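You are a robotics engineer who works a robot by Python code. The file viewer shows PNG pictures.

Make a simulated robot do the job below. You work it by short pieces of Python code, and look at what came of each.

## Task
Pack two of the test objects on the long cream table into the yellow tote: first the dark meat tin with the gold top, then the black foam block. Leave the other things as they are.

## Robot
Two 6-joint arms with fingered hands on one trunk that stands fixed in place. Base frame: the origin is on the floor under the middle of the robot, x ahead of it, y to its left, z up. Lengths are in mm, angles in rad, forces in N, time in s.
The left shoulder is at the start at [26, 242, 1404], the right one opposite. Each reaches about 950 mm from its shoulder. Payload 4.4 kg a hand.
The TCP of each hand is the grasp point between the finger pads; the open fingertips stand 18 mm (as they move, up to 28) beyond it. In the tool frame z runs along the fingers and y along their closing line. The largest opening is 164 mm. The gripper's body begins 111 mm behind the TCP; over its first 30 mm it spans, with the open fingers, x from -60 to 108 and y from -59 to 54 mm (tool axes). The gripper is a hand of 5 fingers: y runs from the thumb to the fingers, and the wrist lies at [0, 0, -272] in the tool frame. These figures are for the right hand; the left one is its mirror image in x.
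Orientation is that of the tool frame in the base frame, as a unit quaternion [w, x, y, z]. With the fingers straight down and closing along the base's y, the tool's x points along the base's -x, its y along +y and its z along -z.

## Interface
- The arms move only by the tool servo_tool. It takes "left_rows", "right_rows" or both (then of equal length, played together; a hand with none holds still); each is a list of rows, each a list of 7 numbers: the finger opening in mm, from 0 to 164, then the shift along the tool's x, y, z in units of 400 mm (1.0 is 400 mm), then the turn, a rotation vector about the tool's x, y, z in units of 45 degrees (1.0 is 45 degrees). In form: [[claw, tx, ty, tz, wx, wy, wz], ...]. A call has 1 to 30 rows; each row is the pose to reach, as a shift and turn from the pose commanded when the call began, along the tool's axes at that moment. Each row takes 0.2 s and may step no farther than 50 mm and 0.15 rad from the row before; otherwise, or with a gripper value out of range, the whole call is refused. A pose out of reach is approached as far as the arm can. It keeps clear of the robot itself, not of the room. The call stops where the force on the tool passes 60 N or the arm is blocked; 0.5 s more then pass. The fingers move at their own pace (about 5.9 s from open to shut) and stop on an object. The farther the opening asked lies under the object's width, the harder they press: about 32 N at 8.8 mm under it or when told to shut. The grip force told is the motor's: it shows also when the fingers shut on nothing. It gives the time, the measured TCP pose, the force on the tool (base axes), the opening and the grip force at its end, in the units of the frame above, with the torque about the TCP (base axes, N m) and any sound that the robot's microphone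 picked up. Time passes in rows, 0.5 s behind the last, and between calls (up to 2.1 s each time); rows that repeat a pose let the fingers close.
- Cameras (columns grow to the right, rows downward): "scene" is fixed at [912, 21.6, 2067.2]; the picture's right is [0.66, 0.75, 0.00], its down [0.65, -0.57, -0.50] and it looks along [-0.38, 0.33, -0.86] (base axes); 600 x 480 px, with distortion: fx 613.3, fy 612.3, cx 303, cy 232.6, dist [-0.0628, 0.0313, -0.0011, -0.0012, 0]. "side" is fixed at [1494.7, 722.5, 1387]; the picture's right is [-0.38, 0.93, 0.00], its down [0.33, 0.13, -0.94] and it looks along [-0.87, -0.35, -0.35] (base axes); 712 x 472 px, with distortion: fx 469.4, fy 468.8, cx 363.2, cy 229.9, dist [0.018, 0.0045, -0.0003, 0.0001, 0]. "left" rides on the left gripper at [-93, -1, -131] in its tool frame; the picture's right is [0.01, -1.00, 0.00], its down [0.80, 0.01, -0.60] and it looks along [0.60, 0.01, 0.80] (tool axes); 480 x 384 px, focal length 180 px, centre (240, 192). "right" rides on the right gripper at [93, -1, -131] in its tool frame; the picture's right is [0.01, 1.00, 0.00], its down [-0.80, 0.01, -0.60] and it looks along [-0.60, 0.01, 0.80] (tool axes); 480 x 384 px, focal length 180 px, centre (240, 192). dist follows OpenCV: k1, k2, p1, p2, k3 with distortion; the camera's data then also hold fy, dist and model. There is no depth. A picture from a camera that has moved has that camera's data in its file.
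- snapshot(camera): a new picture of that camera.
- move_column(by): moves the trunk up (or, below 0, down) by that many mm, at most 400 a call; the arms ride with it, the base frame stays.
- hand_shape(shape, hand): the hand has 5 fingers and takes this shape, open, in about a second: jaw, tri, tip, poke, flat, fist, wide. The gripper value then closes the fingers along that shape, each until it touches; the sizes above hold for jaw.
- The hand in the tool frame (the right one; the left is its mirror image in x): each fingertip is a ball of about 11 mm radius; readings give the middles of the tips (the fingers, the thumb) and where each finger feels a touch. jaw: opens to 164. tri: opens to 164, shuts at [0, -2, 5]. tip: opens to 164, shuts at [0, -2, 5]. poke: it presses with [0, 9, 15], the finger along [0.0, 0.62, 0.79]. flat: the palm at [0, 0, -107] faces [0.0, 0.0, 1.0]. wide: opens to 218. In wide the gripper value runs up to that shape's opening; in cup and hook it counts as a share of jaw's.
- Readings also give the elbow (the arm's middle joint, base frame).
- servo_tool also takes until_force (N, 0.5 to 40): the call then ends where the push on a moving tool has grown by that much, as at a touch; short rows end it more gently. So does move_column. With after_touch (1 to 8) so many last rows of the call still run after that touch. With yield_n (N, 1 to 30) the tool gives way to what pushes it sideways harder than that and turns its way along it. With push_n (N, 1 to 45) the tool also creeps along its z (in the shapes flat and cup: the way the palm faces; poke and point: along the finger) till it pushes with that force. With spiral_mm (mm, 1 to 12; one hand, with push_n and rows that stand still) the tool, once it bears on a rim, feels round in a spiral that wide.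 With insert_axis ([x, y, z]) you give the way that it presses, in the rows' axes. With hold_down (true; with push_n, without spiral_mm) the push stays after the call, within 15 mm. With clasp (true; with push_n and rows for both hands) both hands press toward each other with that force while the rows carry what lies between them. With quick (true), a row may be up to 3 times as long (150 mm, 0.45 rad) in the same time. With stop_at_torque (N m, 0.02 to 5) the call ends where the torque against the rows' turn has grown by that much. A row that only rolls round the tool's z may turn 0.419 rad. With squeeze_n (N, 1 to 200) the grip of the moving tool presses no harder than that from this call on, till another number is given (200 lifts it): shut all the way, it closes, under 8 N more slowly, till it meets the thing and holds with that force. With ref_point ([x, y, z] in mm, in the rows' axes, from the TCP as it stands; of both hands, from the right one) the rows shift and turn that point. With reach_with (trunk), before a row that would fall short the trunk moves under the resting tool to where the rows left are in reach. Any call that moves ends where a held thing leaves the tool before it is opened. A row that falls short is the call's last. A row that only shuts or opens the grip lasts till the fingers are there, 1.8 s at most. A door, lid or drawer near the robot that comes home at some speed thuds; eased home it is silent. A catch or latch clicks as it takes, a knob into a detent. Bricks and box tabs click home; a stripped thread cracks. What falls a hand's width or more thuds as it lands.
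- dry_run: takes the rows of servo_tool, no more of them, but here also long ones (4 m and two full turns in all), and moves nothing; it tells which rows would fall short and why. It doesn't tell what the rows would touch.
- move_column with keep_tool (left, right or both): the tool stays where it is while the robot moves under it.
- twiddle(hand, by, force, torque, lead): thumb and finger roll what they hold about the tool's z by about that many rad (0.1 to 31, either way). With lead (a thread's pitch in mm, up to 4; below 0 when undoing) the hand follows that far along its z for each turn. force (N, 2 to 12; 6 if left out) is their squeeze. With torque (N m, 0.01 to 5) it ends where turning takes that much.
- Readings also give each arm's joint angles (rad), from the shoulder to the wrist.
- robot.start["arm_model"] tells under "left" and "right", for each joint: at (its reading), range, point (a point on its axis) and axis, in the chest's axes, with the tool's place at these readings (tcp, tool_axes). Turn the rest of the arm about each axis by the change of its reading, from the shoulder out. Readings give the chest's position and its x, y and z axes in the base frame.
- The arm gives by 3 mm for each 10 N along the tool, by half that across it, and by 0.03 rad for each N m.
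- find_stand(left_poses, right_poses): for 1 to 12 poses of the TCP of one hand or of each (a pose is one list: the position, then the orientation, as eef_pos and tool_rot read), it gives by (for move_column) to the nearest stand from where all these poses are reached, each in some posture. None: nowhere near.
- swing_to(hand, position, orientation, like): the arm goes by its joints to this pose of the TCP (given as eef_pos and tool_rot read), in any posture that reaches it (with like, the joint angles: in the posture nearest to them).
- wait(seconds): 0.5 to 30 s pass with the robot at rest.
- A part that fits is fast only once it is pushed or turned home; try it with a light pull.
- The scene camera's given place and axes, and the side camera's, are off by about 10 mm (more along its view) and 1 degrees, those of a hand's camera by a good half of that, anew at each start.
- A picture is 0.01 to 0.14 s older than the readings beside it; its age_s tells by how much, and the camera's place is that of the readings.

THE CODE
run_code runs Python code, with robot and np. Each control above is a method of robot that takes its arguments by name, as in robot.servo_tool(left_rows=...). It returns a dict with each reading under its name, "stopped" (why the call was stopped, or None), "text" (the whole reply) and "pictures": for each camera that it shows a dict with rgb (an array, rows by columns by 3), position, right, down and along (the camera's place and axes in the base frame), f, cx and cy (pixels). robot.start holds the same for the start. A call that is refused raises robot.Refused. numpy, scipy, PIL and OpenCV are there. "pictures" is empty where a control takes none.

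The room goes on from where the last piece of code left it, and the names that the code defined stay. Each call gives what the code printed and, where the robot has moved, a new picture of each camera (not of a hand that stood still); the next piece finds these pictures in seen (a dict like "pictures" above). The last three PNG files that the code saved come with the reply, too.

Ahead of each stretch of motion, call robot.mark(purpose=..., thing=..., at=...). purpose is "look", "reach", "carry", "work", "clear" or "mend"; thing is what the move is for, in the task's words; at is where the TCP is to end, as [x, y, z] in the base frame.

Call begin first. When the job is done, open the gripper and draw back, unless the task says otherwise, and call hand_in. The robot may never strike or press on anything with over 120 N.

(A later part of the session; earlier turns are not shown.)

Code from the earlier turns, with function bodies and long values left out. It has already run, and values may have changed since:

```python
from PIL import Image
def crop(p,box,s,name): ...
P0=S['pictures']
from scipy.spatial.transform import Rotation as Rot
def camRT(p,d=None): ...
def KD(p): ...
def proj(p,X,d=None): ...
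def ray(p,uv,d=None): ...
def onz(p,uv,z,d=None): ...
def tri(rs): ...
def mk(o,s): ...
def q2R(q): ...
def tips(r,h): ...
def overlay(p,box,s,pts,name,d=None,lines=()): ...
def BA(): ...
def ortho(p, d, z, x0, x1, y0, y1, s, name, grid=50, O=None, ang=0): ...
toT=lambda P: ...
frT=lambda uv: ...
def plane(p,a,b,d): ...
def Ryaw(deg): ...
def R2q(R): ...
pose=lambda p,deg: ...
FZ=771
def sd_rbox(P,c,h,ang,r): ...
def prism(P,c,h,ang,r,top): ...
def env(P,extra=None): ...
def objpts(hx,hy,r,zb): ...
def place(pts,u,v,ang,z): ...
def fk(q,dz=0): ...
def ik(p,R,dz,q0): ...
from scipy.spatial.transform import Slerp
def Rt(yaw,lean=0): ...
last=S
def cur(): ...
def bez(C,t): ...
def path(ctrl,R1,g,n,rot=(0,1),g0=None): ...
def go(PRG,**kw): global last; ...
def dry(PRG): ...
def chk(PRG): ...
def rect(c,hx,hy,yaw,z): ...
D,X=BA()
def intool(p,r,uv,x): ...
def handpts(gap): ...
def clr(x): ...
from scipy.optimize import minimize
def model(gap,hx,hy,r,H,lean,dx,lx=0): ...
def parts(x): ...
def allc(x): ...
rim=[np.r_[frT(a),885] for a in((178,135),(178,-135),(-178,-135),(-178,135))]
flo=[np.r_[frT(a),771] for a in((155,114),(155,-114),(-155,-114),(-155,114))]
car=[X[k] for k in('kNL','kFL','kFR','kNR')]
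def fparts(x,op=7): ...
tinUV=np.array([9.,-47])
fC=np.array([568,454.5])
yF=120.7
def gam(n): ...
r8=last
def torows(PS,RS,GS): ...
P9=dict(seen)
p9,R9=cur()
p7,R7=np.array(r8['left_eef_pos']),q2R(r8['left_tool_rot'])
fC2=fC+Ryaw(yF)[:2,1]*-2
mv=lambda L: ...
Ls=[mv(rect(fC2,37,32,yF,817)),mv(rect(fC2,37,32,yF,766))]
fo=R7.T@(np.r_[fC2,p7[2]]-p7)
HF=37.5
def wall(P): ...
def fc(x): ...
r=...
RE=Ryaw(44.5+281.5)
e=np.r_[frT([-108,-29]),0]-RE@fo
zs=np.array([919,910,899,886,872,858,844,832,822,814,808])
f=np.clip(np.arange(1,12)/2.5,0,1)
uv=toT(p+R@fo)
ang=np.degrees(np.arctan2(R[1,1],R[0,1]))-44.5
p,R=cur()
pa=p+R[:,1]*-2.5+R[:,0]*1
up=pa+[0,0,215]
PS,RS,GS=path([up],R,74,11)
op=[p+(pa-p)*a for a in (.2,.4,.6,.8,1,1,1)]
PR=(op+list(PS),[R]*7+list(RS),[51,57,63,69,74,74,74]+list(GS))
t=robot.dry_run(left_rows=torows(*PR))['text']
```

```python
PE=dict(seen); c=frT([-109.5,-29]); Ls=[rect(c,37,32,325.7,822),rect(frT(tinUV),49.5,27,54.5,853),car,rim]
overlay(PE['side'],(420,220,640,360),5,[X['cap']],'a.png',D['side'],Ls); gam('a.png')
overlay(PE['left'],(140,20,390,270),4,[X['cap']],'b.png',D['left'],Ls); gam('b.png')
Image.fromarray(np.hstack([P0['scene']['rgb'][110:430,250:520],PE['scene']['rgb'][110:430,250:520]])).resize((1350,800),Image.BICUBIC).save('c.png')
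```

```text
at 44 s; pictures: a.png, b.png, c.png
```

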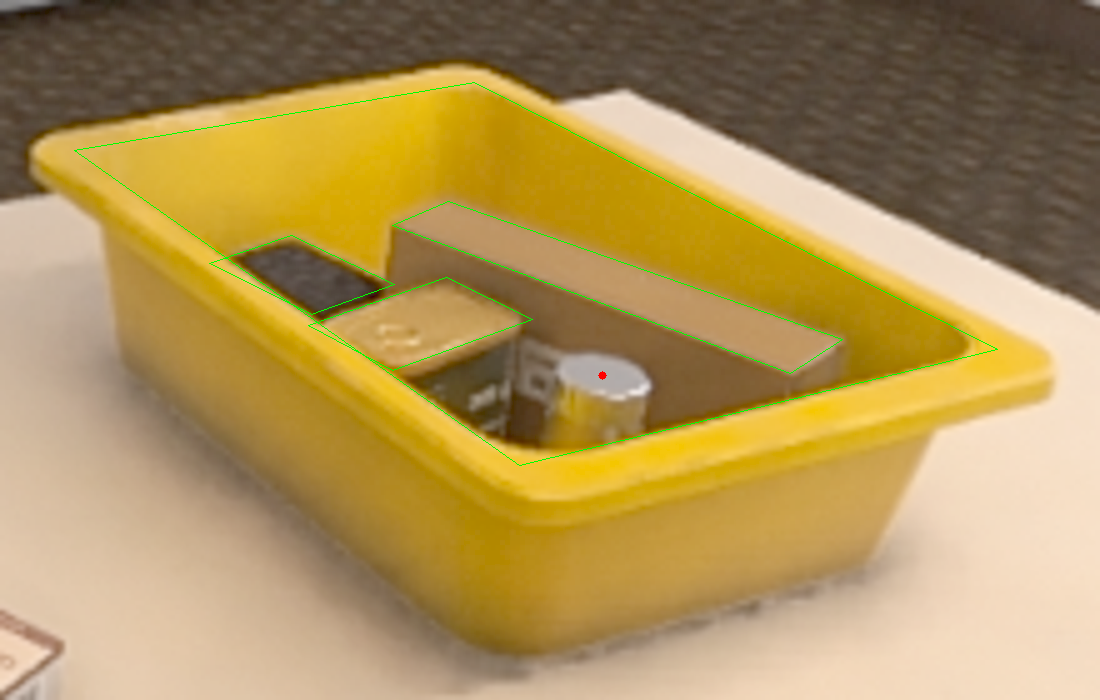

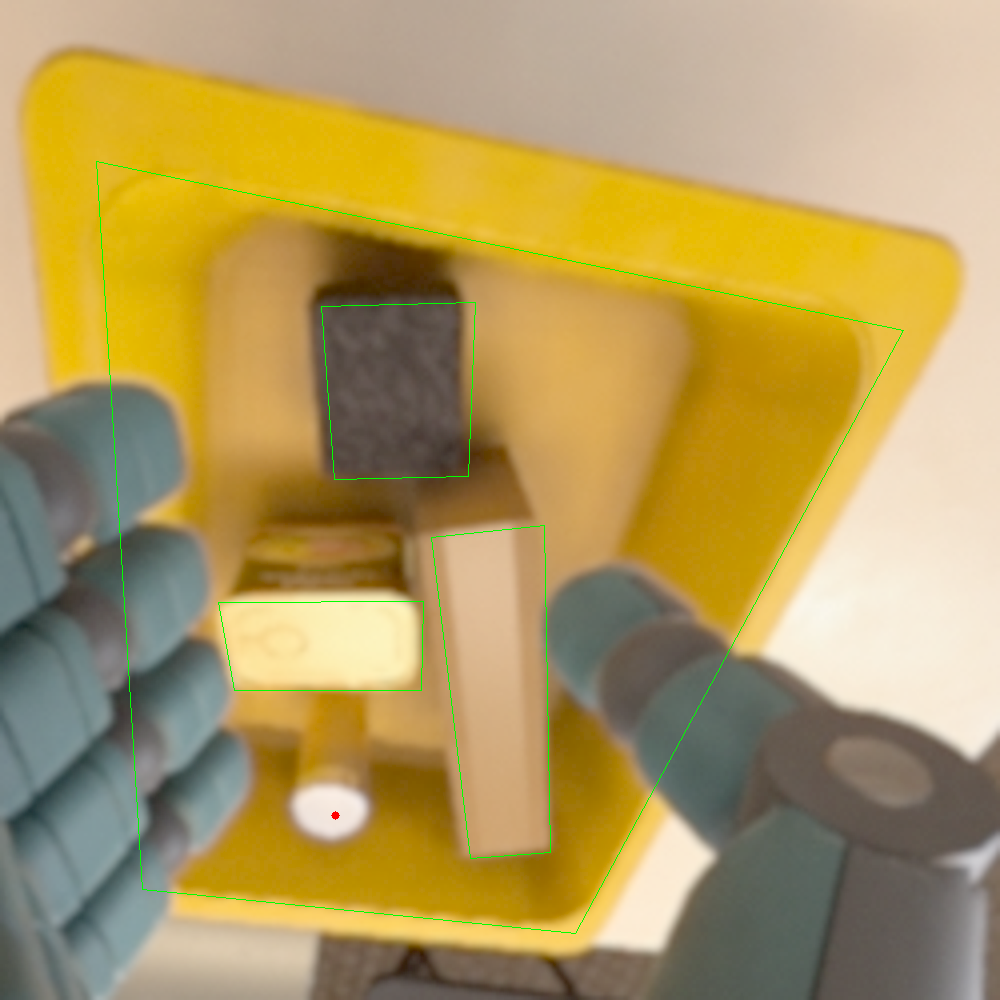

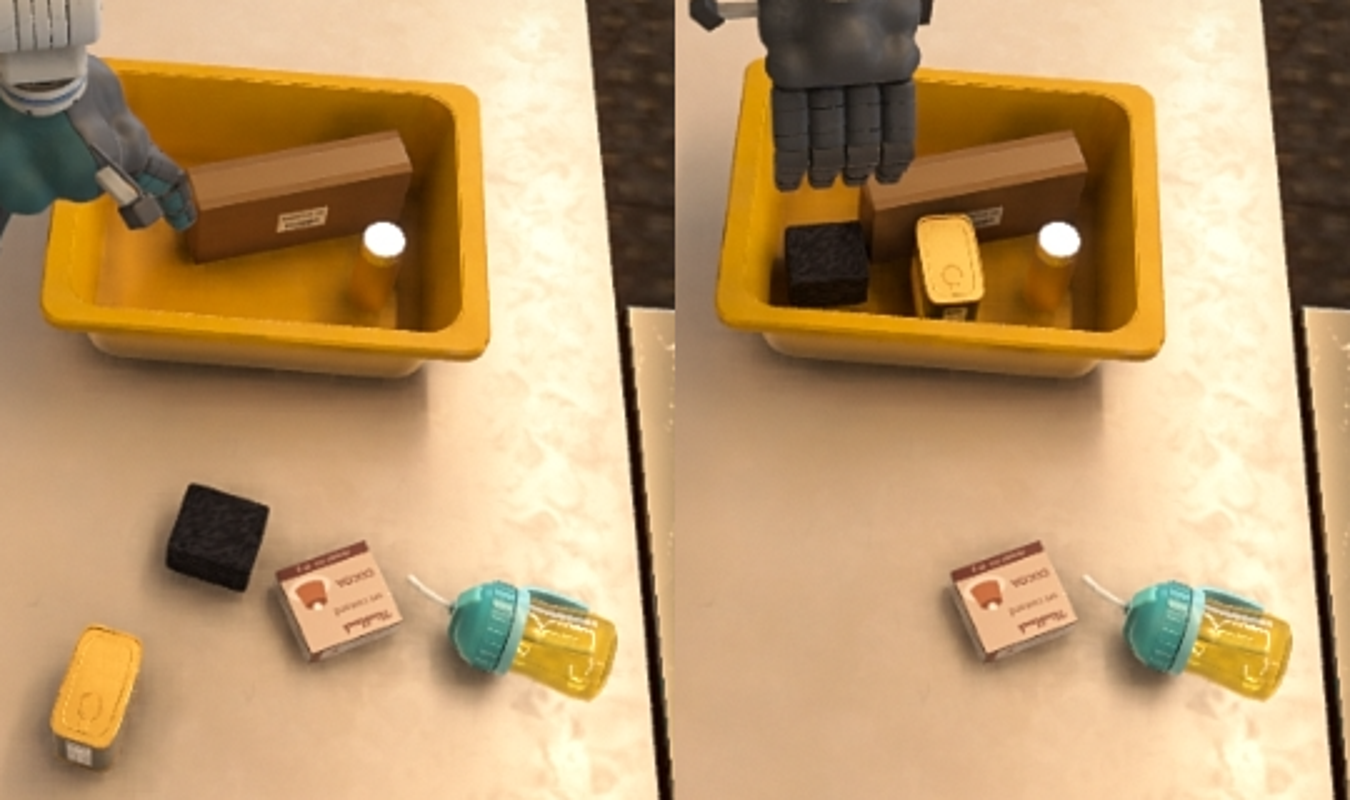

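Request:
hand_in()

```text
Handed in.
```

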